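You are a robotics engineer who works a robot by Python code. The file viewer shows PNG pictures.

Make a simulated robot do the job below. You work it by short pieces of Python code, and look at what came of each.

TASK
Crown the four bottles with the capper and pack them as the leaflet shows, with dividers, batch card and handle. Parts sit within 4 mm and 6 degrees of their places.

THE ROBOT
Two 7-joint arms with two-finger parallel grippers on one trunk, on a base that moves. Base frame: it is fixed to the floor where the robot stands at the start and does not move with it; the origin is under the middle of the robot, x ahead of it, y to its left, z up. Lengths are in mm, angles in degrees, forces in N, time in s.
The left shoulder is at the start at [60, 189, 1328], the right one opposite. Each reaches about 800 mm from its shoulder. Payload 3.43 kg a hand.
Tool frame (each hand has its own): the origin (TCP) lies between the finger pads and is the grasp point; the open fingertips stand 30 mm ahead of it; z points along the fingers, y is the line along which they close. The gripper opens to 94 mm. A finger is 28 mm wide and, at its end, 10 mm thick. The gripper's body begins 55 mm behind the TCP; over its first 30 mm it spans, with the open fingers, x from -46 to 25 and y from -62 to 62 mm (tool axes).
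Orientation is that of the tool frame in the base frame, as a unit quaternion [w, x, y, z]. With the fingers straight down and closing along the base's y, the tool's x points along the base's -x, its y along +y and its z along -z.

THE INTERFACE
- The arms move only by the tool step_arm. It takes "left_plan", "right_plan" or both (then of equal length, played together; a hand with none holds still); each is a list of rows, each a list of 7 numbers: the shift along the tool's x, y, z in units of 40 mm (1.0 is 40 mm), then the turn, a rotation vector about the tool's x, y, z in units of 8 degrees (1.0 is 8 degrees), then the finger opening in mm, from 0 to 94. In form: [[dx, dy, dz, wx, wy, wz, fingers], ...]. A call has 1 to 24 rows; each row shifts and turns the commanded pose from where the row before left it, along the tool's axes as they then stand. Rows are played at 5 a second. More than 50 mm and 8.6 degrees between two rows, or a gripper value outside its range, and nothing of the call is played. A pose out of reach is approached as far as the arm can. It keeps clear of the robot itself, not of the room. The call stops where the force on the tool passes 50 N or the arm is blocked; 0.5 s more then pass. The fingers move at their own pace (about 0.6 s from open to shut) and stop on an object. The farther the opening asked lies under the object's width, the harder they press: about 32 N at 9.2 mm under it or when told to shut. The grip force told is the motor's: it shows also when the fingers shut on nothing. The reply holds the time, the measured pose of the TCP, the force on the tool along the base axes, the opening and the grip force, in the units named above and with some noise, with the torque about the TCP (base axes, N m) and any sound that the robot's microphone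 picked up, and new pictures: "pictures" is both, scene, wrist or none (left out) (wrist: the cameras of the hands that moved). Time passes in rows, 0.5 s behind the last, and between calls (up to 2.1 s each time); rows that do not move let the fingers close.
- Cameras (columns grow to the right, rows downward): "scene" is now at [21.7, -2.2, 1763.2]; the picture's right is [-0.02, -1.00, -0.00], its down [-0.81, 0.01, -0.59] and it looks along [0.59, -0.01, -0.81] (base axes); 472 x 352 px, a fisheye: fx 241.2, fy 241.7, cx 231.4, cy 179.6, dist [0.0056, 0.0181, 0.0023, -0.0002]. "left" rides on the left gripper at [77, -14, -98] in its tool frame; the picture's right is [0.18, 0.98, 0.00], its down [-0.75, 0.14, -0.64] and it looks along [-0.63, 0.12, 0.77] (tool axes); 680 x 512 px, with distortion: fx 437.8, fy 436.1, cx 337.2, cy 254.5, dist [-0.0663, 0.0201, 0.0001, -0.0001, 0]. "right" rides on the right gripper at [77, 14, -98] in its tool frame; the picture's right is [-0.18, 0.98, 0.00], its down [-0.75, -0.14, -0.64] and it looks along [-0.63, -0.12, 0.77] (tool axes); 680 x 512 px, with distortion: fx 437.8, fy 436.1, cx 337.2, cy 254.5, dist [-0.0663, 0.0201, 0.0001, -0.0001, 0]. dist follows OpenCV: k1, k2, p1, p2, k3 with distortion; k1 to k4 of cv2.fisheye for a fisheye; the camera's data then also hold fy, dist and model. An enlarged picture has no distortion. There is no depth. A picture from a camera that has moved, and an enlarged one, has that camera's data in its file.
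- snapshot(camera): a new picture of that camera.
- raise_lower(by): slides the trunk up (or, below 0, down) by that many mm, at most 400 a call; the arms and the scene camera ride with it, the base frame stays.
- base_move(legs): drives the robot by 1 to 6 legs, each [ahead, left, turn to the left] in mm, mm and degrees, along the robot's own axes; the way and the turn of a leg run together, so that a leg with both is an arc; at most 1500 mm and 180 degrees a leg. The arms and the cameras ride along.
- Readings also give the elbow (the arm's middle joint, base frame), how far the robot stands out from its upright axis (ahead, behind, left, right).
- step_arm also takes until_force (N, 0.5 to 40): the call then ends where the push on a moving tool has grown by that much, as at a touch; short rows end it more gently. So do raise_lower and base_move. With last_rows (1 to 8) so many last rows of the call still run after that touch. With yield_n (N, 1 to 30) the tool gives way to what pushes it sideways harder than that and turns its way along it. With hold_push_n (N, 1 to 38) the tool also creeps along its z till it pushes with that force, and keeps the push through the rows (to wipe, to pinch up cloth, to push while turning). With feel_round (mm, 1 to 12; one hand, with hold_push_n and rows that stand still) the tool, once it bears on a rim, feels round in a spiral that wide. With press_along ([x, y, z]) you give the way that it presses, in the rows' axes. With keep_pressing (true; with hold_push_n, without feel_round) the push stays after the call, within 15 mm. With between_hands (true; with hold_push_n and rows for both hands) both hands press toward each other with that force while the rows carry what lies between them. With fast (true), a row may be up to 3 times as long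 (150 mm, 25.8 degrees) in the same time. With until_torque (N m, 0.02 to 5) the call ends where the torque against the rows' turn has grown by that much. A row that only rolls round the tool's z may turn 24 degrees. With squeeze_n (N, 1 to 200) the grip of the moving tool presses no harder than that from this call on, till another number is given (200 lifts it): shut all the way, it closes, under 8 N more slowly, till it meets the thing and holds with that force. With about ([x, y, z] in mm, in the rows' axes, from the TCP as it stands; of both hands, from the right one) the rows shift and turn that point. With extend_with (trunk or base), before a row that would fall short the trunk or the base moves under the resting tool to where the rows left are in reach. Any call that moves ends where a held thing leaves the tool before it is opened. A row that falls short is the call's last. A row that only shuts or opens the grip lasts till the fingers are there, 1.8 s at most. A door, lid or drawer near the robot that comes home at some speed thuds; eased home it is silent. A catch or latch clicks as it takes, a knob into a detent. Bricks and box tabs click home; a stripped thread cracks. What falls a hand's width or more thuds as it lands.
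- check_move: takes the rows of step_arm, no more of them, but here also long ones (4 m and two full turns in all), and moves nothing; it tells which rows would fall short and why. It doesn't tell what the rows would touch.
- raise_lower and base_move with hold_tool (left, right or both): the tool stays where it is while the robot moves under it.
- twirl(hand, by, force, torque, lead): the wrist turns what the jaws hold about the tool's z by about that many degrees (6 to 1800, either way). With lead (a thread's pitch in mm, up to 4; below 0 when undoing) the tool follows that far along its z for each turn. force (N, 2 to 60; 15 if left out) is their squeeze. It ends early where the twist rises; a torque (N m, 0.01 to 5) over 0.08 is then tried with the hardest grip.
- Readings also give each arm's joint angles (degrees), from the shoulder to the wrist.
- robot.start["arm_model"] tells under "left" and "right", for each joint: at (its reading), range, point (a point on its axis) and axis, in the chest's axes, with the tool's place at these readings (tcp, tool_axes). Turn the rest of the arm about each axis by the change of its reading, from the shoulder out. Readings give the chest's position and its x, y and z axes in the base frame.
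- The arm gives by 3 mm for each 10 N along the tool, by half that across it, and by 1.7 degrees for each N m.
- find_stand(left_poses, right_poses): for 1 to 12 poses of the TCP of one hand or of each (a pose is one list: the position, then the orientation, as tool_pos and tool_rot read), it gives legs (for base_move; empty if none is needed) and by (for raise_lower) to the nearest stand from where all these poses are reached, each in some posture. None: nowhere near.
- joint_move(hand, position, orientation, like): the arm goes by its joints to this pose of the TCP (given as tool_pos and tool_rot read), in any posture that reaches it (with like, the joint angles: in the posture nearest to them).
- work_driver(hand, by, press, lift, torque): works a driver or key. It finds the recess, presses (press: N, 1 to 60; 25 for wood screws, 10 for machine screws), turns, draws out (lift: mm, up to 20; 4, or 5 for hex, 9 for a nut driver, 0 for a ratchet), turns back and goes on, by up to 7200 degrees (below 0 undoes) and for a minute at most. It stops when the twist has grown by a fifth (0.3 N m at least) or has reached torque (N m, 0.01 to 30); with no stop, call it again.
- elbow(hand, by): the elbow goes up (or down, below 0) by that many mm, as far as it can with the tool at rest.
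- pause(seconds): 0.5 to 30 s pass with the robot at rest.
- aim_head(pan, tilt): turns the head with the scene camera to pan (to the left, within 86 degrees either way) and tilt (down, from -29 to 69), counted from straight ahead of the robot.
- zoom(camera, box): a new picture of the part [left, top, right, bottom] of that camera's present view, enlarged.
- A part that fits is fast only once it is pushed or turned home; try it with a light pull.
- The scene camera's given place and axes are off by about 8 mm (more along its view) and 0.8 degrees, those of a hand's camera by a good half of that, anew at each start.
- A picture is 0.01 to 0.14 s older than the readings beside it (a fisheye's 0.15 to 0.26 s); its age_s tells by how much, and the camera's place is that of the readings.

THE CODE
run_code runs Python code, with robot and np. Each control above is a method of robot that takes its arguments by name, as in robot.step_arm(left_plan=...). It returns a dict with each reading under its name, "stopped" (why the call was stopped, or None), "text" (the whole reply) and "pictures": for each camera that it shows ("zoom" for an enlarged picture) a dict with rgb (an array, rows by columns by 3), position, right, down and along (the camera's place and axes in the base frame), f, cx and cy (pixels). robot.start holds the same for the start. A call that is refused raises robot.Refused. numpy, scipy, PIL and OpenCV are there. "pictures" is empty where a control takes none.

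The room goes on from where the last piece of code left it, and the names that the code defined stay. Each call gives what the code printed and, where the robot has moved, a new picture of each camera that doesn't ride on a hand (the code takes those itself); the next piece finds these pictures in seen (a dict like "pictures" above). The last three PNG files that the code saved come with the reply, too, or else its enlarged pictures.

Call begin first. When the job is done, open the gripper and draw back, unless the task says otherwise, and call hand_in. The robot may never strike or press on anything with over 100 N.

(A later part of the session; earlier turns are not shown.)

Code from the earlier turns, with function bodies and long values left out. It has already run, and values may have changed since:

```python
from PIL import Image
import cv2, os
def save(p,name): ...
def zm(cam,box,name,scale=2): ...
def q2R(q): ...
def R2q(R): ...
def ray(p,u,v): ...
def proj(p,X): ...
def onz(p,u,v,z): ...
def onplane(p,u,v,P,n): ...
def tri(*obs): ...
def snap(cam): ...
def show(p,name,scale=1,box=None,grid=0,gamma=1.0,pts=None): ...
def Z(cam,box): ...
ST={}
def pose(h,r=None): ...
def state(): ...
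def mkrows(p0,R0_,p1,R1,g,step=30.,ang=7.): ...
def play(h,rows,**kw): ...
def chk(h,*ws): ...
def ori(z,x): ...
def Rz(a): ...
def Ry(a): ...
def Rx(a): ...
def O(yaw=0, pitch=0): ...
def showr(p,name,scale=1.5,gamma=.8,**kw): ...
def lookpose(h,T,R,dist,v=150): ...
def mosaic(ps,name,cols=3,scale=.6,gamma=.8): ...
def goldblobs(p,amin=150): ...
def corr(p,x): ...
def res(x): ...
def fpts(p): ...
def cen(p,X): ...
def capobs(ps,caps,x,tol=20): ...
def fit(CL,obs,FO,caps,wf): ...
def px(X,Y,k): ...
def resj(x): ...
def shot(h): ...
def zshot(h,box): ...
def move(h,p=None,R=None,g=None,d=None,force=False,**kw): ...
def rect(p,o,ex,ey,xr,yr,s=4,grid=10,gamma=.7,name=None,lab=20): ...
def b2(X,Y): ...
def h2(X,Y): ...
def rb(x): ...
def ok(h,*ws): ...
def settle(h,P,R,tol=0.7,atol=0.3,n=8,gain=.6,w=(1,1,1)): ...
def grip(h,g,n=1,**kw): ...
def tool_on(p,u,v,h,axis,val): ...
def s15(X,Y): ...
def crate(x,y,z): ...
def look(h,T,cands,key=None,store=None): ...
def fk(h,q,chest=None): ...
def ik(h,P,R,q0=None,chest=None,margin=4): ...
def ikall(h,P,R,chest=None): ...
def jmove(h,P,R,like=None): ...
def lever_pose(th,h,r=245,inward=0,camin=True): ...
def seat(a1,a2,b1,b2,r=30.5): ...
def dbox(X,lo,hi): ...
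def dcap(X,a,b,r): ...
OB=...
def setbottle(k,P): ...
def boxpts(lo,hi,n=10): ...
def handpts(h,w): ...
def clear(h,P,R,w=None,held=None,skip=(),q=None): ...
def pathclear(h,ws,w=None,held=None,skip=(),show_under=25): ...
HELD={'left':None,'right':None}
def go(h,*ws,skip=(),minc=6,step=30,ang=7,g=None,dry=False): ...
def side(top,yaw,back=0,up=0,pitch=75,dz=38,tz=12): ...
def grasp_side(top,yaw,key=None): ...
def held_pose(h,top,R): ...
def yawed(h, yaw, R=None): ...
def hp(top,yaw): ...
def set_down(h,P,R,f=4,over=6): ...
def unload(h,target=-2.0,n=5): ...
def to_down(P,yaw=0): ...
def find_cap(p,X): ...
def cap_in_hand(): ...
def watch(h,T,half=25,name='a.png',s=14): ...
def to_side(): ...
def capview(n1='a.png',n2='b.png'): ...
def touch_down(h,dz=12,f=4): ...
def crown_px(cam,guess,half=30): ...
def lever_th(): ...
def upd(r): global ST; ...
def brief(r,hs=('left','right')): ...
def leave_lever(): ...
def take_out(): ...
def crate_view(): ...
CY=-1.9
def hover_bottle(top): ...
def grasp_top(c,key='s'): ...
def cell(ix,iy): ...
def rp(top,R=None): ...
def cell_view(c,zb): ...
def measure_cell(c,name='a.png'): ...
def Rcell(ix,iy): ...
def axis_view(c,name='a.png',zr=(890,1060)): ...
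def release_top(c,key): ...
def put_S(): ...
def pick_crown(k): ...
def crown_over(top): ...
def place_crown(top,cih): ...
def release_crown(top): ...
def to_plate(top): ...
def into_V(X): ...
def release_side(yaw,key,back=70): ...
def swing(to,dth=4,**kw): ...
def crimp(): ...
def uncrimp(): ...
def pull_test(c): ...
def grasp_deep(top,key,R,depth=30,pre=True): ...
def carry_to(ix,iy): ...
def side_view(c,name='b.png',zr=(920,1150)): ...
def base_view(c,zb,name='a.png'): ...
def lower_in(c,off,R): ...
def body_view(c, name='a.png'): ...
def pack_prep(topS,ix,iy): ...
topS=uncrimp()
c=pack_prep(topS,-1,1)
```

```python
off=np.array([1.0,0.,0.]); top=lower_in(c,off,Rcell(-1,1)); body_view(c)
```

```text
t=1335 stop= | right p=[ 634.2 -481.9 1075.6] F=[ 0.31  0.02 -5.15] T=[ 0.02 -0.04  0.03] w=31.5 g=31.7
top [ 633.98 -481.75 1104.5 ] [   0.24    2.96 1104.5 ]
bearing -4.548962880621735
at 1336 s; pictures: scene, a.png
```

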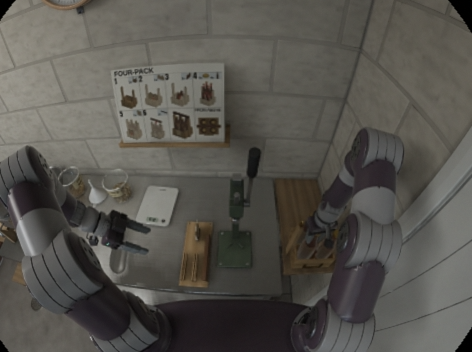

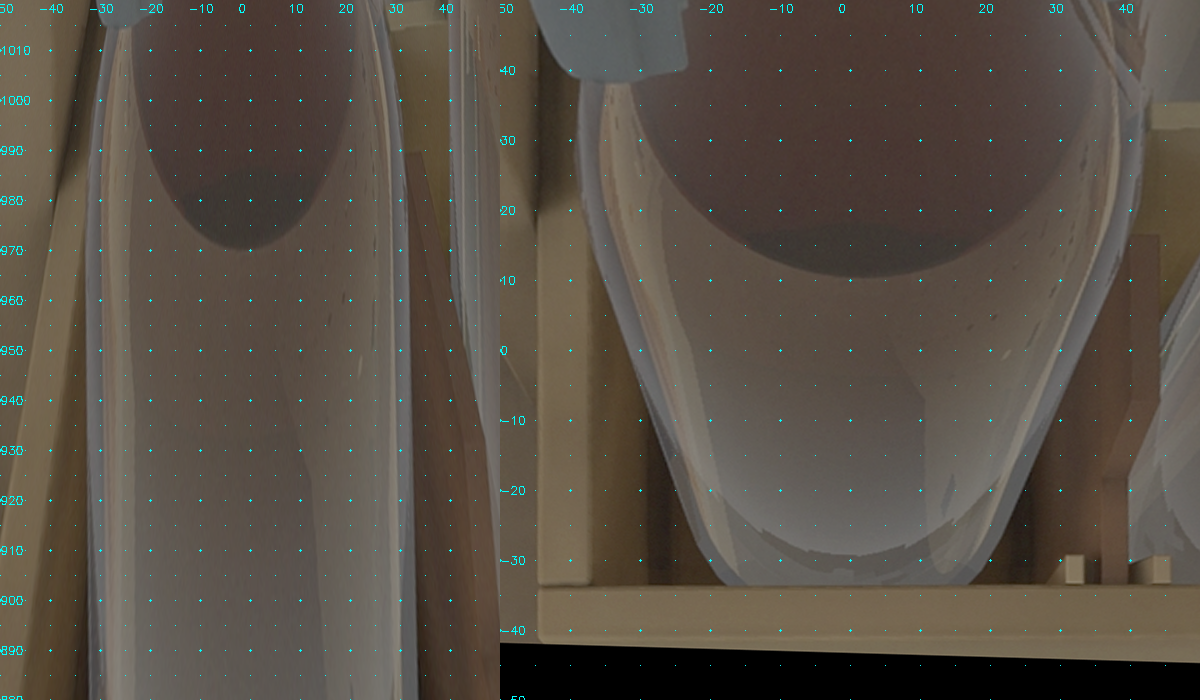

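```python
touch_down('right',dz=12); grip('right',38,5); body_view(c,'b.png'); release_top(c,'c3'); measure_cell(c)
```

```text
t=1338 stop=stopped in row 8 (right hand): the force on the tool changed by as muc | right p=[ 633.2 -482.3 1066.8] F=[-0.2  0.7 -3.3] T=[ 0.17 -0.06  0.03] w=31.5 g=32.0
touch True [ 633.1 -482.3 1066.8] [-0.29, -0.28, -3.93]
bearing -5.61694216809612
right clear {} 
  at [ 597.9 -520.8 1199.7] [24.7, 31.4, -0.1, 124.1, 0.6, 24.7, -23.3]
right area 1.08
crown in carrier [-35.98  37.6 ]
at 1347 s; pictures: scene, b.png, a.png
```

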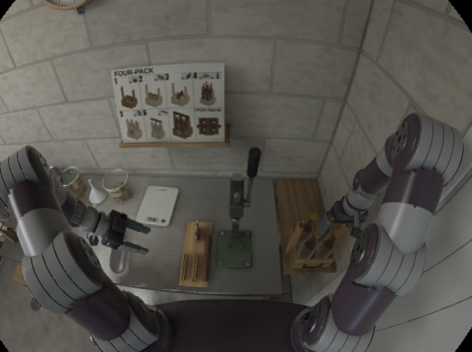

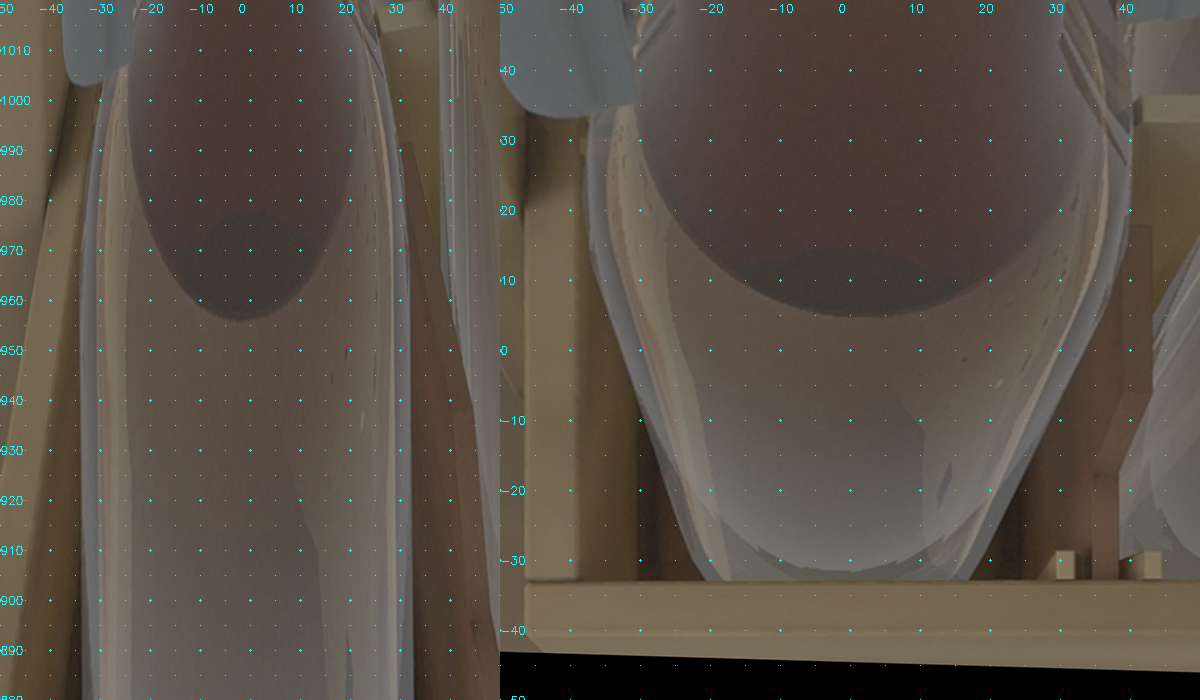

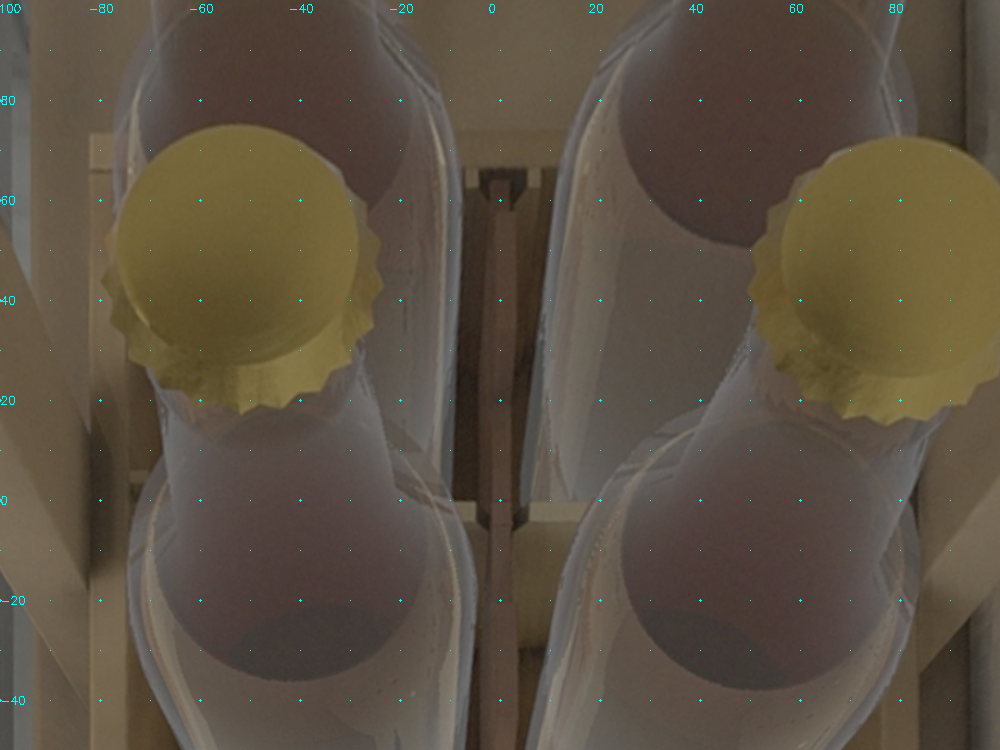

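```python
z1=robot.zoom(camera='scene',box=[112,100,172,146])['pictures']['zoom']['rgb']
z2=robot.zoom(camera='scene',box=[165,100,228,146])['pictures']['zoom']['rgb']
print(z1.shape,z2.shape)
f=lambda z,s=2: cv2.resize((255*(z/255.)**.7).astype(np.uint8),None,fx=s,fy=s,interpolation=cv2.INTER_CUBIC)
Image.fromarray(f(z1)).save('a.png'); Image.fromarray(f(z2)).save('b.png')
```

```text
(472, 472, 3) (472, 472, 3)
at 1347 s; pictures: a.png, b.png
```

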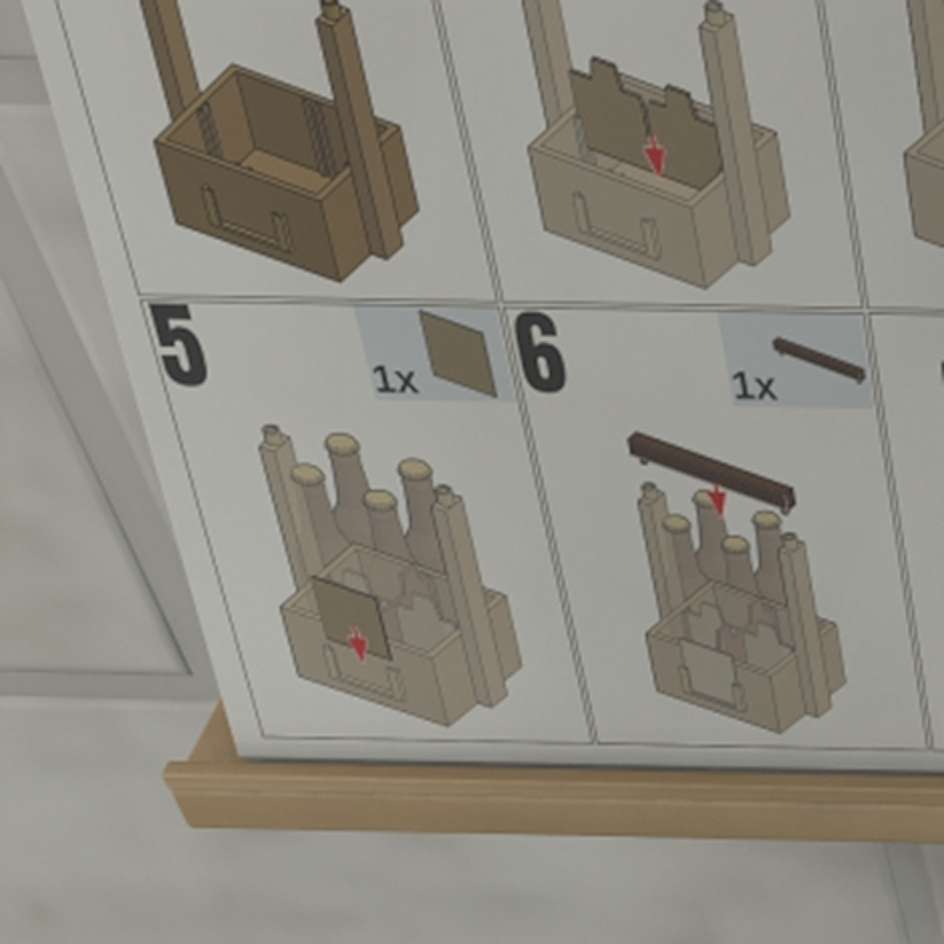

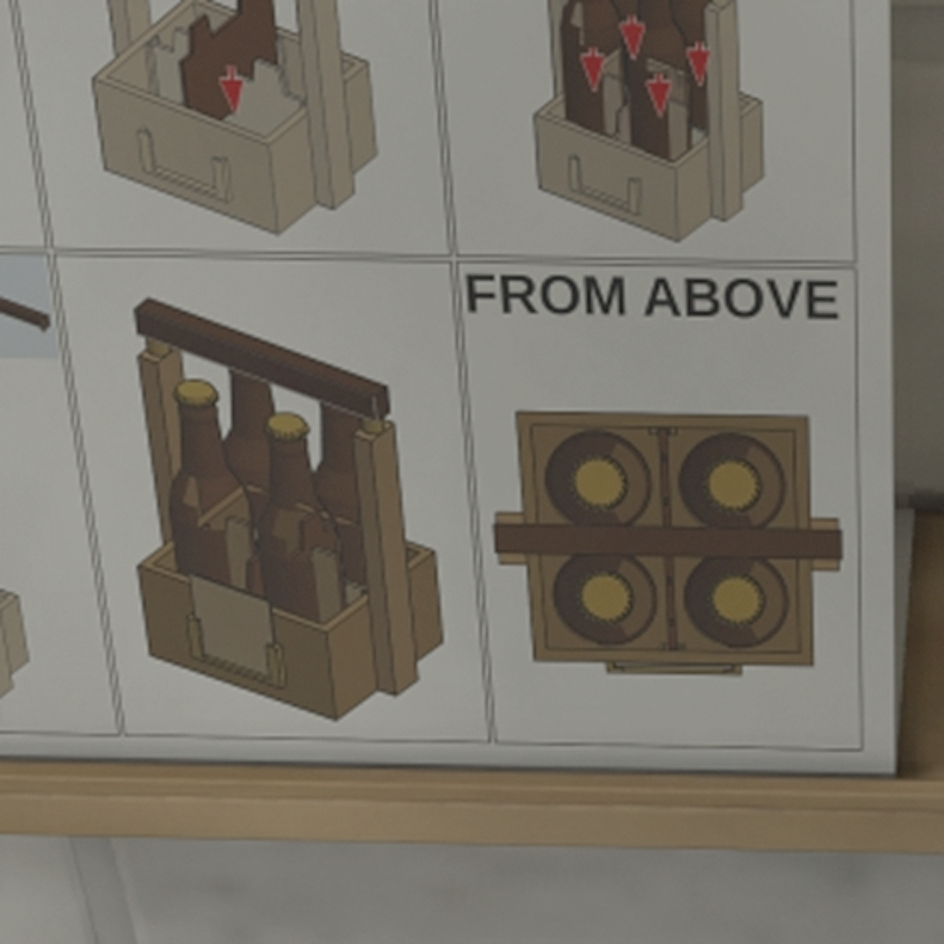

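```python
H0=crate(-78,0,915)
for pt in (20,30,45,60,75):
    for dx,z in ((-100,965),(-130,1000),(-110,1030)):
        P=crate(dx,0,z); o,t=ok('right',(np.array([540,-520,1130.]),O(CY,20)),(P,O(CY,pt))); print(pt,dx,z,o,t[:200] if not o else '')
```

```text
20 -100 965 True 
20 -130 1000 True 
20 -110 1030 True 
30 -100 965 False right hand would fall short: row 4 (row 4: joint 3, 7 at its end (1 is at the shoulder); short by 51.0 mm and 3.0 degrees; another posture of the arm reaches the last pose; with extend_with the robot 
30 -130 1000 False right hand would fall short: row 4 (row 4: joint 3, 7 at its end (1 is at the shoulder); short by 43.0 mm and 3.0 degrees; another posture of the arm reaches the last pose; with extend_with the robot 
30 -110 1030 False right hand would fall short: row 4 (row 4: joint 3, 7 at its end (1 is at the shoulder); short by 7.0 mm and 1.0 degrees; another posture of the arm reaches the last pose; with extend_with the robot l
45 -100 965 False right hand would fall short: row 3, 4 (row 3: joint 3, 7 at its end (1 is at the shoulder); short by 9.0 mm and 1.0 degrees; another posture of the arm reaches the last pose; with extend_with the robo
45 -130 1000 False right hand would fall short: row 3, 4 (row 3: joint 3, 7 at its end (1 is at the shoulder); short by 5.0 mm and 1.0 degrees; another posture of the arm reaches the last pose; with extend_with the robo
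45 -110 1030 False right hand would fall short: row 4 (row 4: joint 3, 7 at its end (1 is at the shoulder); short by 43.0 mm and 10.0 degrees; another posture of the arm reaches the last pose; with extend_with the robot
60 -100 965 False right hand would fall short: row 3, 4 (row 3: joint 3, 7 at its end (1 is at the shoulder); short by 26.0 mm and 6.0 degrees; another posture of the arm reaches the last pose; with extend_with the rob
60 -130 1000 False right hand would fall short: row 3, 4 (row 3: joint 3, 7 at its end (1 is at the shoulder); short by 18.0 mm and 6.0 degrees; another posture of the arm reaches the last pose; with extend_with the rob
60 -110 1030 False right hand would fall short: row 3, 4 (row 3: joint 3, 7 at its end (1 is at the shoulder); short by 9.0 mm and 3.0 degrees; another posture of the arm reaches the last pose; with extend_with the robo
75 -100 965 False right hand would fall short: row 3, 4, 5 (row 3: joint 3, 7 at its end (1 is at the shoulder); short by 9.0 mm and 3.0 degrees; another posture of the arm reaches the last pose; with extend_with the r
75 -130 1000 False right hand would fall short: row 3, 4, 5 (row 3: joint 3, 7 at its end (1 is at the shoulder); short by 5.0 mm and 2.0 degrees; another posture of the arm reaches the last pose; with extend_with the r
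75 -110 1030 False right hand would fall short: row 4, 5 (row 4: joint 3, 7 at its end (1 is at the shoulder); short by 34.0 mm and 18.0 degrees; another posture of the arm reaches the last pose; with extend_with the ro
at 1347 s; pictures: scene
```

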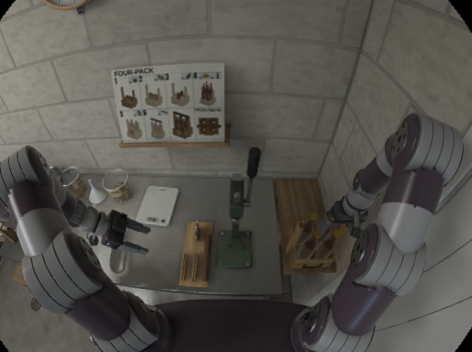

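```python
for pt in (20,30,40,50,60,75):
    for dx,z in ((-95,965),(-95,1010),(-140,1030)):
        P=crate(dx,0,z); qs=ikall('right',P,O(CY,pt)); print(pt,dx,z)
        for q in qs:
            cl=clear('right',P,O(CY,pt),80,None,(),np.array(q)); print('    ',q,{k:round(v) for k,v in cl.items() if v<25}, fk('right',np.array(q))[2][[3,5]].round(0).tolist())
```

```text
20 -95 965
     [33.0, 49.0, 49.0, 93.0, -21.0, -30.0, -12.0] {'crate': -7, 'bbc2': 6, 'bnc2': 21, 'bbc3': 6, 'bnc3': 21} [[517.0, -527.0, 1431.0], [502.0, -517.0, 1159.0]]
20 -95 1010
     [33.0, 40.0, 49.0, 100.0, -23.0, -28.0, -10.0] {'crate': 18, 'bbc2': 6, 'bnc2': 21, 'bbc3': 6, 'bnc3': 21} [[507.0, -521.0, 1473.0], [501.0, -516.0, 1201.0]]
     [33.0, 13.0, 91.0, 67.0, 130.0, 14.0, -161.0] {'crate': 18, 'bbc2': 6, 'bnc2': 21, 'bbc3': 6, 'bnc3': 21} [[441.0, -477.0, 1466.0], [504.0, -519.0, 1205.0]]
20 -140 1030
     [40.0, 33.0, 53.0, 107.0, -24.0, -32.0, -16.0] {} [[478.0, -537.0, 1493.0], [457.0, -520.0, 1222.0]]
30 -95 965
     [38.0, 50.0, 54.0, 91.0, -25.0, -44.0, -13.0] {'crate': -11, 'bbc2': 2, 'bbc3': 2} [[499.0, -543.0, 1414.0], [470.0, -520.0, 1143.0]]
30 -95 1010
     [38.0, 40.0, 54.0, 99.0, -26.0, -42.0, -12.0] {'crate': 18, 'bbc2': 2, 'bnc2': 18, 'bbc3': 2, 'bnc3': 18} [[492.0, -537.0, 1460.0], [470.0, -521.0, 1188.0]]
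30 -140 1030
     [45.0, 34.0, 59.0, 106.0, -29.0, -45.0, -18.0] {} [[462.0, -552.0, 1472.0], [423.0, -513.0, 1205.0]]
40 -95 965
     [42.0, 53.0, 58.0, 88.0, -30.0, -56.0, -15.0] {'crate': -14, 'bbc2': -1, 'bbc3': -1} [[483.0, -554.0, 1390.0], [442.0, -517.0, 1123.0]]
40 -95 1010
     [42.0, 43.0, 59.0, 97.0, -31.0, -55.0, -14.0] {'crate': 15, 'bbc2': -1, 'bnc2': 14, 'bbc3': -1, 'bnc3': 14} [[479.0, -550.0, 1433.0], [438.0, -513.0, 1166.0]]
40 -140 1030
     [52.0, 37.0, 63.0, 103.0, -36.0, -57.0, -21.0] {'rwall': 8} [[439.0, -572.0, 1449.0], [394.0, -514.0, 1186.0]]
50 -95 965
     [47.0, 59.0, 60.0, 84.0, -37.0, -67.0, -17.0] {'rwall': 13, 'crate': -9, 'bbc2': -3, 'bbc3': -3} [[464.0, -567.0, 1358.0], [414.0, -513.0, 1096.0]]
50 -95 1010
     [47.0, 47.0, 62.0, 92.0, -37.0, -66.0, -17.0] {'rwall': 15, 'crate': 15, 'bbc2': -3, 'bnc2': 12, 'bbc3': -3, 'bnc3': 12} [[462.0, -565.0, 1407.0], [418.0, -517.0, 1143.0]]
50 -140 1030
     [59.0, 42.0, 65.0, 99.0, -45.0, -67.0, -24.0] {'rwall': -11} [[416.0, -591.0, 1422.0], [371.0, -516.0, 1164.0]]
60 -95 965
     [52.0, 66.0, 59.0, 79.0, -43.0, -77.0, -19.0] {'rwall': 1, 'crate': -10, 'bbc2': -4, 'bbc3': -4} [[445.0, -579.0, 1329.0], [397.0, -518.0, 1068.0]]
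60 -95 1010
     [52.0, 54.0, 63.0, 87.0, -44.0, -77.0, -19.0] {'rwall': 1, 'crate': 18, 'bbc2': -2, 'bnc2': 11, 'bbc3': -2, 'bnc3': 11} [[445.0, -579.0, 1374.0], [397.0, -517.0, 1113.0]]
60 -140 1030
     [66.0, 50.0, 65.0, 94.0, -54.0, -75.0, -27.0] {'rwall': -27} [[390.0, -607.0, 1387.0], [349.0, -515.0, 1134.0]]
75 -95 965
     [58.0, 79.0, 56.0, 71.0, -54.0, -90.0, -21.0] {'rwall': -5, 'crate': -9, 'bbc2': -3, 'bnc2': 23, 'bbc3': -3, 'bnc3': 23} [[417.0, -585.0, 1277.0], [371.0, -511.0, 1019.0]]
75 -95 1010
     [58.0, 68.0, 60.0, 80.0, -54.0, -91.0, -22.0] {'rwall': -11, 'crate': 24, 'bbc2': 1, 'bnc2': 12, 'bbc3': 1, 'bnc3': 12} [[421.0, -591.0, 1318.0], [370.0, -509.0, 1063.0]]
75 -140 1030
     [73.0, 64.0, 62.0, 86.0, -67.0, -86.0, -30.0] {'rwall': -38} [[361.0, -618.0, 1332.0], [328.0, -509.0, 1084.0]]
at 1347 s; pictures: none, as the robot has not moved
```

```python
Tc=np.array([749,-47.5,905.])
R=O(-80,30); P=lookpose('left',Tc,R,250,170); print(P)
go('left',(P,R)); state(); p=shot('left'); CD={'a':p}; show(p,'a.png',1.5,gamma=.7,pts=[[713.6,-47.5,939],[784,-47.5,939]])
u=proj(p,Tc)[0]; CD['az']=zshot('left',[u[0]-110,u[1]-85,u[0]+110,u[1]+85])
rect(CD['az'],[0,-47.5,0],[1,0,0],[0,0,1],(695,800),(860,960),8,grid=5,lab=10,name='b.png');
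```

```text
[723.64  46.02 988.86]
left clear {} 
  at [723.6  46.6 989.5] [20.1, 66.8, 26.0, 64.4, -130.0, -40.3, 36.1]
at 1350 s; pictures: scene, a.png, b.png
```

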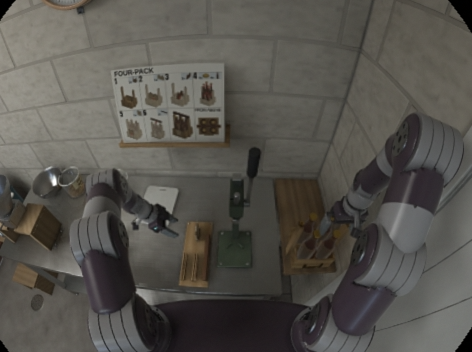

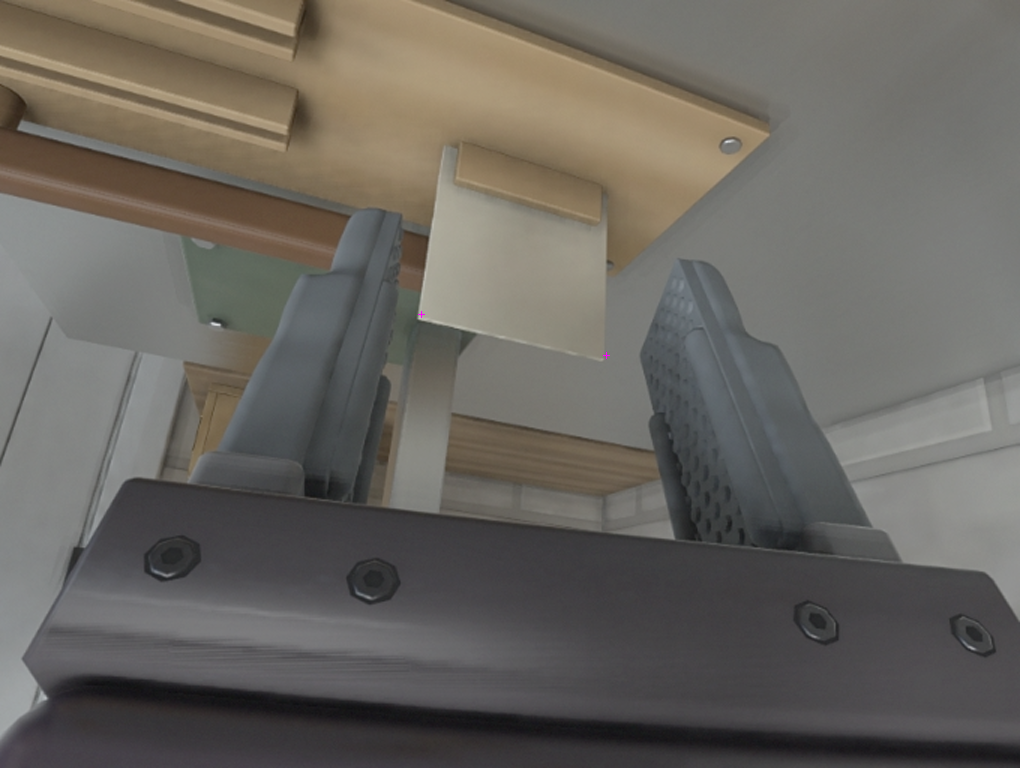

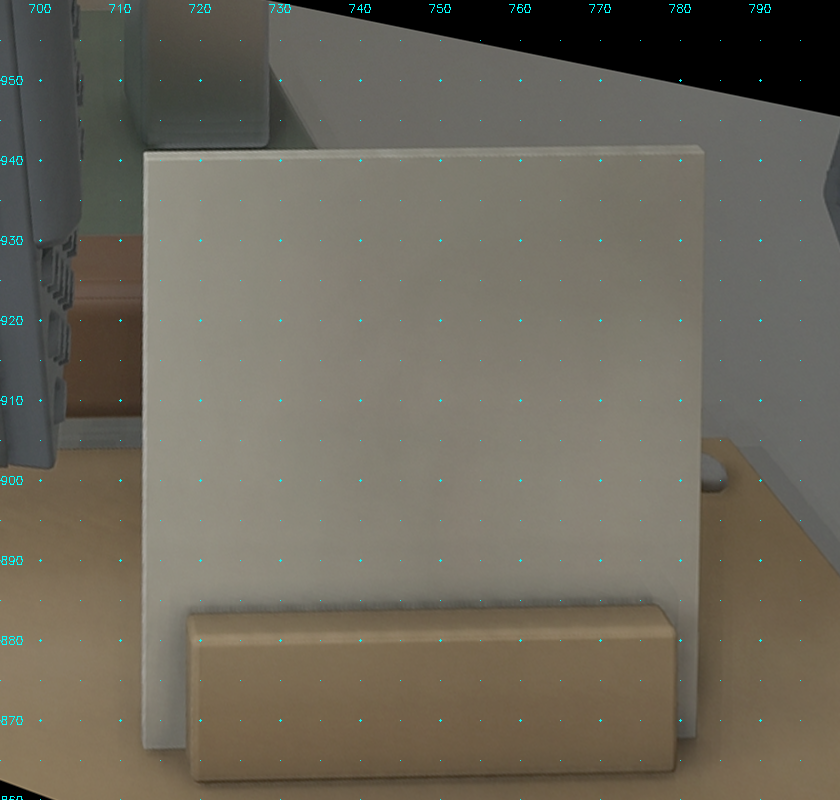

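```python
go('left',([660,90,1120],O(-60,40)),([640,80,1180],O(-20,55)))
to_down([620,115,1130])
R=O(0,0)
go('left',([748,-20,1060],R),([748,-47.5,1000],R),g=30); state()
p=shot('left'); CD['b']=p; u=proj(p,[748,-47.5,940.5])[0]; print(u)
CD['bz']=zshot('left',[u[0]-160,u[1]-120,u[0]+160,u[1]+120])
a=rect(CD['bz'],[0,0,940.5],[0,-1,0],[1,0,0],(20,75),(700,795),9,grid=5,lab=10,name='a.png'); show(p,'b.png',1.2,gamma=.7)
```

```text
left clear {} 
  at [ 638.7   80.6 1181.3] [36.5, 8.1, 58.9, 109.3, -58.2, -53.1, 3.9]
left None [ 620.6  115.6 1129.6] [19.7, 28.4, 29.4, 103.4, -0.4, 18.9, -19.0]
left clear {} 
  at [ 749.2  -47.7 1000.7] [-5.5, 64.4, 21.2, 67.3, 0.1, 26.9, 5.2]
[354.69 146.34]
at 1359 s; pictures: scene, a.png, b.png
```

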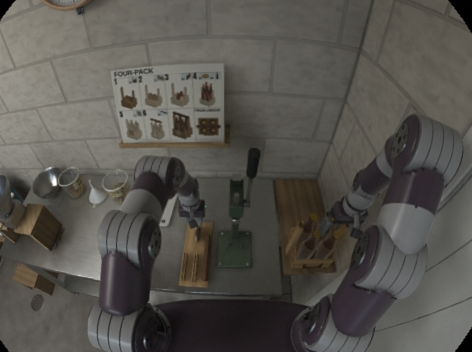

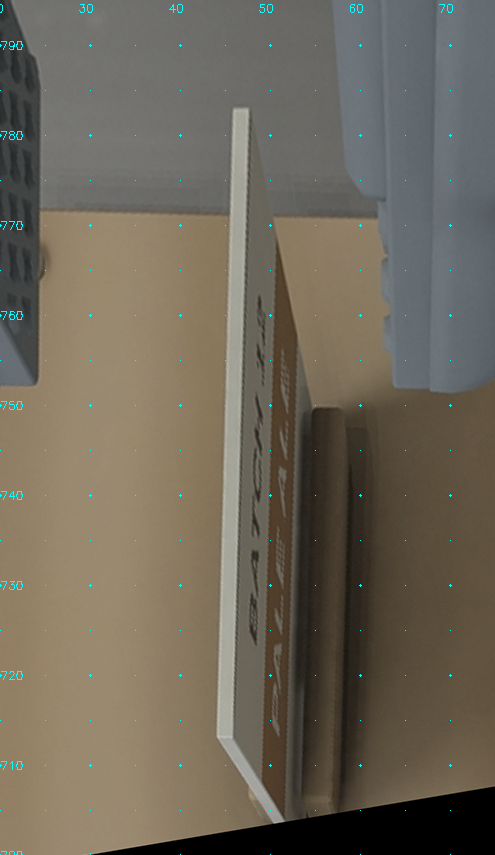

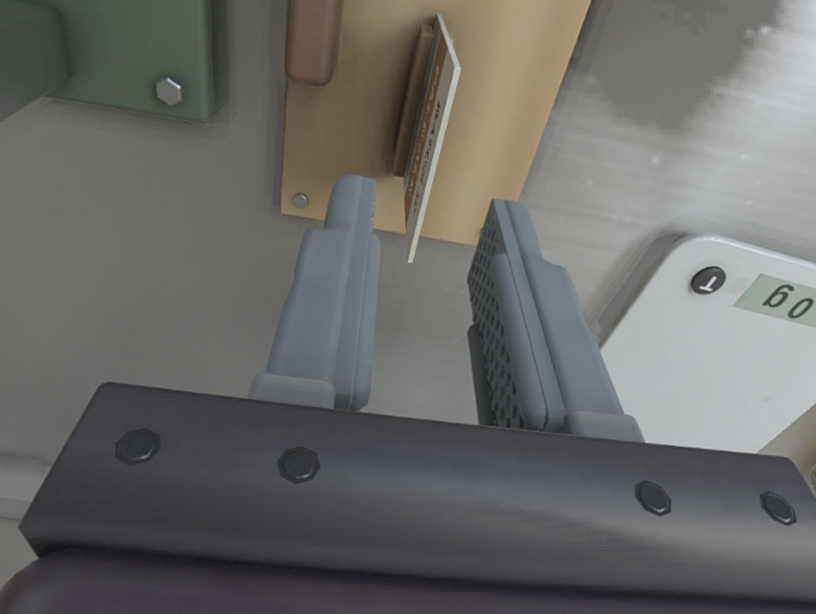

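```python
R=O(-1.5,0); Pg=np.array([748,-45.9,958.5])
go('left',(Pg+[0,0,22],R),skip=('card',),g=24,step=10); settle('left',Pg+[0,0,20],R,tol=.8,n=5,w=(.7,1,.2),gain=.5,atol=.4)
r=move('left',Pg,R,step=4,until_force=3,quiet=True); assert not r['stopped']
settle('left',Pg,R,tol=.7,n=6,w=(.7,1,.5),gain=.5,atol=.4)
grip('left',10,3); state(); show(zshot('left',[230,60,470,240]),'a.png',1.2,gamma=.7)
```

```text
left clear {} 
  at [749.2 -46.  981. ] [-5.3, 67.9, 20.9, 64.7, 0.0, 26.4, 4.1]
settled left 4 err [-0.2 -0.3  0.6] [-0.11  0.    0.01]
settled left 2 err [-0.3 -0.5  0.3] [-0.23 -0.11  0.12]
at 1366 s; pictures: scene, a.png
```

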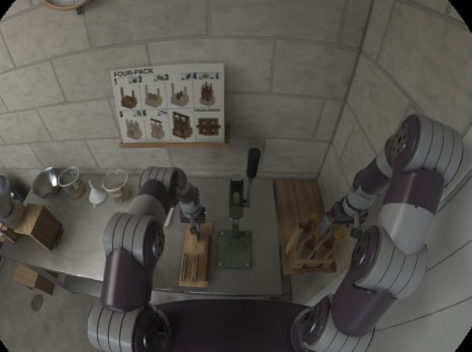

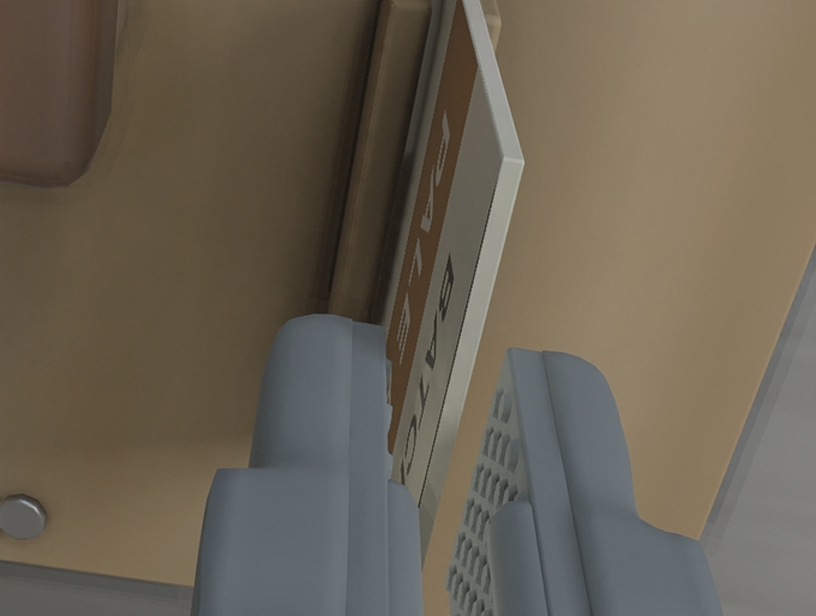

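```python
r=grip('left',0,4); brief(r,['left'])
tp,tR=pose('left'); CARD_L=(tR.T@(np.array([748,-45.9,941.5])-tp)); print(CARD_L)
r=move('left',d=[0,0,25],step=3,until_force=6,quiet=True); assert not r['stopped']
move('left',d=[0,0,50],step=10,quiet=True); state(); brief(ST,['left'])
OB.pop('card')
HELD['left']=(boxpts([-35,-1,17],[35,1,91]),None); HELD['left']=(HELD['left'][0],np.ones(len(HELD['left'][0])))
show(shot('left'),'a.png',1.2,gamma=.7)
```

```text
t=1368 stop= | left p=[747.7 -46.  958.6] F=[-0.13 -0.67  0.03] T=[-0.08  0.01 -0.02] w=1.0 g=31.7
[-0.3   0.18 17.1 ]
t=1372 stop= | left p=[ 747.5  -45.2 1033.8] F=[ 0.03 -0.3   0.06] T=[ 0.01 -0.01  0.03] w=1.0 g=32.0
at 1372 s; pictures: scene, a.png
```

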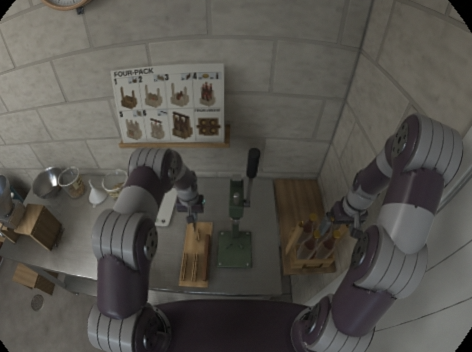

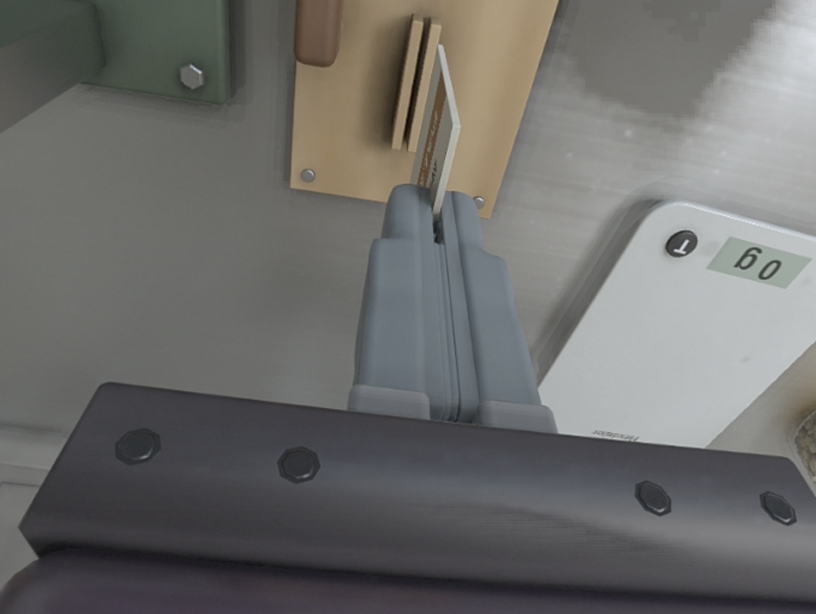

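```python
r=upd(robot.base_move(legs=[[-140,0,0]])); print(r['stopped'],r['robot x, y, heading'],r['chest position']); state(); brief(ST)
for pt in (45,60,75):
    for dx,z in ((-100,965),(-100,1010),(-150,1030)):
        P=crate(dx,0,z); qs=ikall('right',P,O(CY,pt)); print(pt,dx,z)
        for q in qs:
            cl=clear('right',P,O(CY,pt),72,None,(),np.array(q)); print('    ',q,{k:round(v) for k,v in cl.items() if v<40}, fk('right',np.array(q))[2][[3,5]].round(0).tolist())
```

```text
None [91.6, -192.0, -0.1] [92.1, -191.9, 1384.6]
t=1374 stop= | left p=[ 608.5  -44.1 1034.6] F=[ 0.35 -0.02 -0.34] T=[0.04 0.   0.  ] w=1.0 g=31.7 | right p=[ 459.3 -519.1 1199.6] F=[-0.19 -0.23  0.17] T=[0.01 0.   0.  ] w=94.0 g=0.0
45 -100 965
     [27.0, 63.0, 43.0, 77.0, -24.0, -48.0, -2.0] {'crate': -10, 'bbc2': 3, 'bnc2': 40, 'bbc3': 3, 'bnc3': 40} [[406.0, -508.0, 1381.0], [424.0, -517.0, 1109.0]]
     [27.0, 45.0, 91.0, 30.0, 145.0, 32.0, -168.0] {'crate': -10, 'bbc2': 3, 'bnc2': 40, 'bbc3': 3, 'bnc3': 40} [[328.0, -468.0, 1360.0], [416.0, -513.0, 1106.0]]
45 -100 1010
     [27.0, 53.0, 45.0, 85.0, -24.0, -47.0, -1.0] {'crate': 17, 'bbc2': 3, 'bnc2': 18, 'bbc3': 3, 'bnc3': 18} [[401.0, -505.0, 1425.0], [419.0, -514.0, 1153.0]]
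     [27.0, 32.0, 91.0, 43.0, 145.0, 32.0, -168.0] {'crate': 17, 'bbc2': 3, 'bnc2': 18, 'bbc3': 3, 'bnc3': 18} [[329.0, -468.0, 1405.0], [417.0, -514.0, 1151.0]]
45 -150 1030
     [32.0, 44.0, 52.0, 92.0, -26.0, -53.0, -5.0] {} [[377.0, -519.0, 1449.0], [374.0, -517.0, 1176.0]]
60 -100 965
     [30.0, 69.0, 47.0, 71.0, -26.0, -67.0, -4.0] {'crate': -5, 'bbc2': 1, 'bnc2': 32, 'bbc3': 1, 'bnc3': 32} [[391.0, -516.0, 1342.0], [392.0, -517.0, 1069.0]]
60 -100 1010
     [30.0, 58.0, 51.0, 78.0, -26.0, -67.0, -4.0] {'crate': 18, 'bbc2': 3, 'bnc2': 16, 'bbc3': 3, 'bnc3': 16} [[389.0, -515.0, 1386.0], [390.0, -516.0, 1113.0]]
60 -150 1030
     [36.0, 50.0, 58.0, 85.0, -31.0, -72.0, -8.0] {} [[364.0, -532.0, 1406.0], [342.0, -516.0, 1135.0]]
75 -100 965
     [32.0, 80.0, 46.0, 62.0, -29.0, -83.0, -5.0] {'crate': -8, 'bbc2': 2, 'bnc2': 27, 'bbc3': 2, 'bnc3': 27} [[376.0, -519.0, 1292.0], [373.0, -517.0, 1019.0]]
75 -100 1010
     [32.0, 68.0, 52.0, 70.0, -29.0, -84.0, -5.0] {'crate': 24, 'bbc2': 5, 'bnc2': 17, 'bbc3': 5, 'bnc3': 17} [[379.0, -520.0, 1336.0], [368.0, -513.0, 1064.0]]
75 -150 1030
     [39.0, 61.0, 60.0, 76.0, -36.0, -88.0, -10.0] {'rwall': 40} [[352.0, -540.0, 1351.0], [316.0, -511.0, 1083.0]]
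at 1374 s; pictures: scene
```

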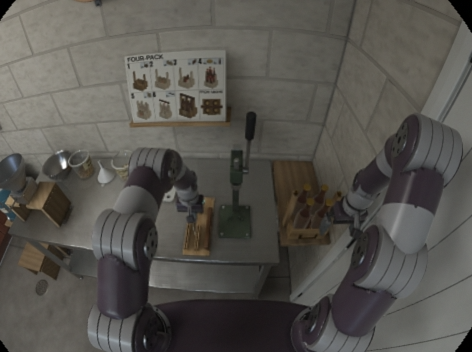

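```python
def jcheck(h,q1,w=None):
    q0=np.array(ST[h+'_joint angles']); best={}
    for t in np.linspace(0,1,15):
        q=q0+(q1-q0)*t; p,R,_=fk(h,q)
        for k,v in clear(h,p,R,w,HELD[h],(),q).items(): best[k]=min(best.get(k,1e9),v)
    return {k:round(v) for k,v in sorted(best.items(),key=lambda x:x[1]) if v<80}
go('right',([460,-430,1200],O(0,0)),g=84)
P=np.array([500,-430,1180.]); R=O(0,50); q,e=ik('right',P,R,[10,30,50,100,-10,-50,0]); print(q,e,jcheck('right',q))
```

```text
right clear {} 
  at [ 460.5 -429.7 1199.8] [9.5, 25.3, 6.5, 126.8, -0.5, 21.4, -8.8]
[ 15.42  10.92  50.85 123.2  -14.51 -54.86  -1.58] 8.59664179278736e-05 {}
at 1375 s; pictures: scene
```

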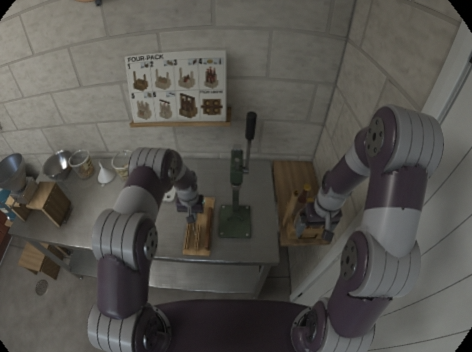

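```python
jmove('right',P,R,q)
R=O(CY,30); P=lookpose('right',crate(-78,0,915),R,200,170); print(P)
go('right',(np.array([490,-500,1080.]),O(CY,40)),(P,R),dry=True)
R2=O(CY,50); P2=lookpose('right',crate(-78,0,915),R2,200,150); print(P2)
go('right',(np.array([490,-500,1080.]),O(CY,40)),(P2,R2),dry=True)
```

```text
right None [ 499.5 -430.7 1180.1] [15.2, 22.1, 27.2, 139.3, -13.6, -58.4, -2.9]
[ 534.44 -515.64  972.81]
right clear {} 
[ 519.67 -516.56  959.23]
right clear {}
at 1377 s; pictures: scene
```

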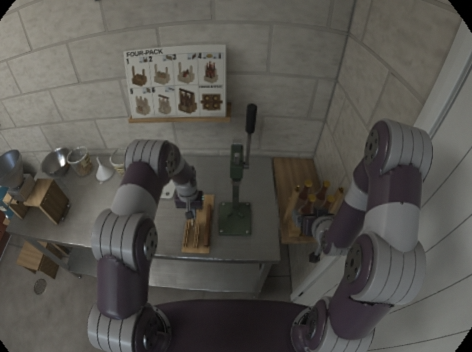

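```python
go('right',(np.array([490,-500,1080.]),O(CY,40)),(P,R),step=20); state()
p=shot('right'); CD['h1']=p; show(p,'a.png',1.5,gamma=.7)
u=proj(p,crate(-78,0,912))[0]; CD['h1z']=zshot('right',[u[0]-130,u[1]-98,u[0]+130,u[1]+98])
ey=Rz(CY)[:,1]; ex_=Rz(CY)[:,0]
rect(CD['h1z'],crate(-75.3,0,0),-ey,[0,0,1],(-55,55),(865,955),10,grid=5,lab=10,name='b.png');
```

```text
right clear {} 
  at [ 532.7 -515.7  974.3] [25.7, 60.3, 23.9, 101.4, -20.6, -35.2, -4.0]
at 1381 s; pictures: scene, a.png, b.png
```

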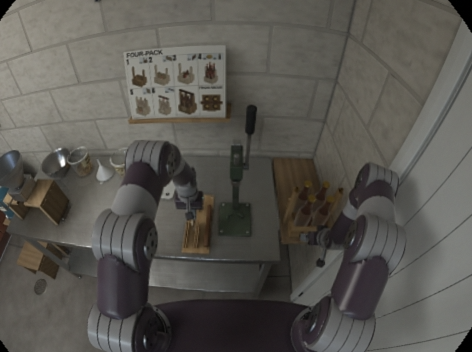

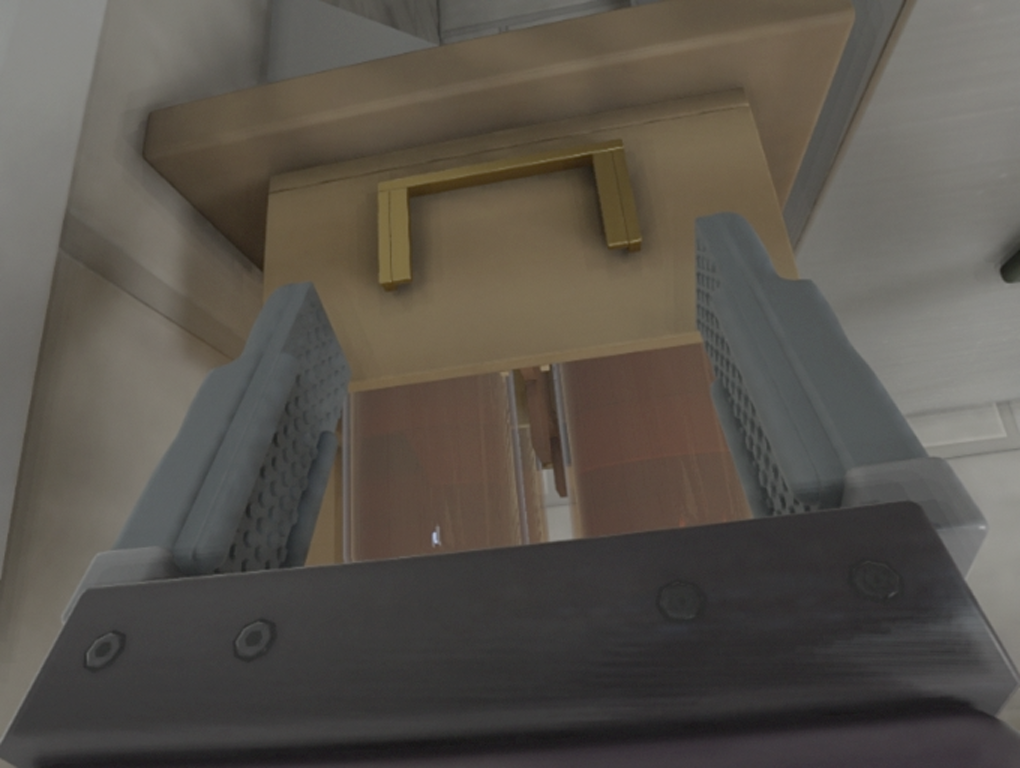

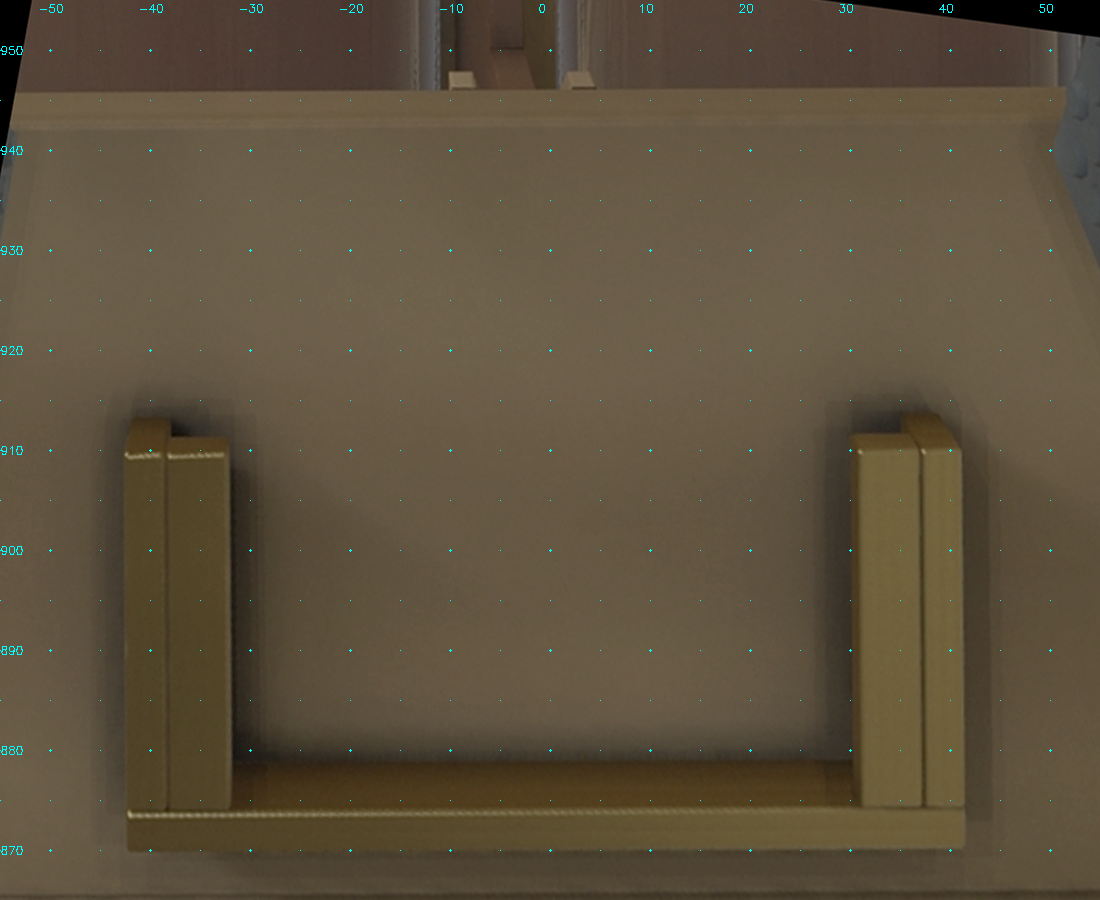

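```python
PT=82; Rr=O(CY,PT); Rl=O(CY-90,0)
TOP=np.array([560,-250,1010.])          # card's top centre at the hand-over
Pl=TOP-Rl@np.array([0,0,17.1])
def rcard(top,prot=6.5,below=6.,R=Rr):   # right TCP for a card top centre
    return np.array(top,float)+ex_*prot-[0,0,below]-R[:,2]*30
Pr=rcard(TOP); print(Pl,Pr)
go('left',([580,-100,1060],O(-30,0)),(Pl+[0,30,10],Rl),(Pl,Rl),dry=True)
wsr=[(np.array([480,-480,1010.]),O(CY,55)),(np.array([470,-380,1020.]),O(CY,75)),(Pr-ex_*70,Rr)]
go('right',*wsr,(Pr,Rr),dry=True)
ql,_=ik('left',Pl,Rl); qr,_=ik('right',Pr,Rr,[-20,60,50,80,20,-85,0]); print(ql,qr); print(fk('left',ql)[2].round(0),fk('right',qr)[2].round(0))
```

```text
[ 560.  -250.  1027.1] [ 536.8  -249.23 1008.18]
left clear {'bell': 20} 
right clear {} 
[-31.29  63.34  12.26  71.98  -0.04  32.36 -60.55] [-36.68  69.38  52.77  72.81  38.21 -93.82   9.26]
[[ 151.   -1. 1265.]
 [ 151.   -1. 1365.]
 [ 273.  -75. 1436.]
 [ 411. -159. 1442.]
 [ 476. -199. 1387.]
 [ 560. -250. 1232.]
 [ 560. -250. 1162.]] [[ 151. -379. 1265.]
 [ 151. -379. 1365.]
 [ 270. -290. 1421.]
 [ 363. -221. 1307.]
 [ 372. -214. 1214.]
 [ 334. -242. 1037.]
 [ 403. -245. 1027.]]
at 1381 s; pictures: scene
```

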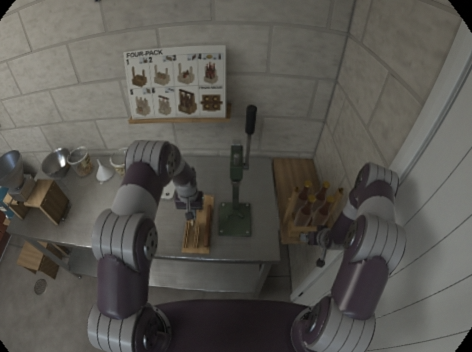

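```python
YH=25; Rr=O(YH,PT); Rl=O(YH-90,0); nh=Rz(YH)[:,0]; th=Rz(YH)[:,1]
TOP=np.array([555,-285,1010.]); Pl=TOP-Rl@np.array([0,0,17.1])
def rcard(top,R,n,prot=6.5,below=6.): return np.array(top,float)+n*prot-[0,0,below]-R[:,2]*30
Pr=rcard(TOP,Rr,nh); print(Pl,Pr)
ql,_=ik('left',Pl,Rl); qr,_=ik('right',Pr,Rr,[0,60,50,80,20,-85,0]); print(ql,qr); A=fk('left',ql)[2]; B=fk('right',qr)[2]
print(np.min(np.linalg.norm(A[2:,None]-B[None,2:],axis=2)))
wsr=[(np.array([480,-480,1010.]),O(CY,55)),(np.array([470,-400,1020.]),O(10,72)),(Pr-nh*60,Rr)]
go('right',*wsr,(Pr,Rr),dry=True)
go('left',([570,-100,1060],O(-30,0)),(Pl+[-10,60,10],Rl),(Pl,Rl),step=20)
go('right',*wsr,step=20,g=88); state()
p=shot('right'); tp,tR=pose('left'); cpts=tp+np.array([[-35,0,17.1],[35,0,17.1],[-35,0,91],[35,0,91]])@tR.T
show(p,'a.png',1.5,gamma=.7,pts=cpts); show(shot('left'),'b.png',1.5,gamma=.7,pts=cpts)
```

```text
[ 555.  -285.  1027.1] [ 533.97 -294.81 1008.18]
[-35.06  66.29  10.25  67.82  -0.05  35.58 -29.88] [  0.49  68.57  56.57  74.51 -25.67 -99.82  -8.51]
173.76608732514867
right clear {} 
left clear {} 
  at [ 553.1 -285.9 1026.8] [-35.4, 64.8, 12.1, 68.3, 0.0, 34.6, -29.7]
right clear {} 
  at [ 478.4 -319.6 1007.8] [10.9, 76.9, 48.1, 88.6, -38.2, -109.2, -20.1]
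at 1391 s; pictures: scene, a.png, b.png
```

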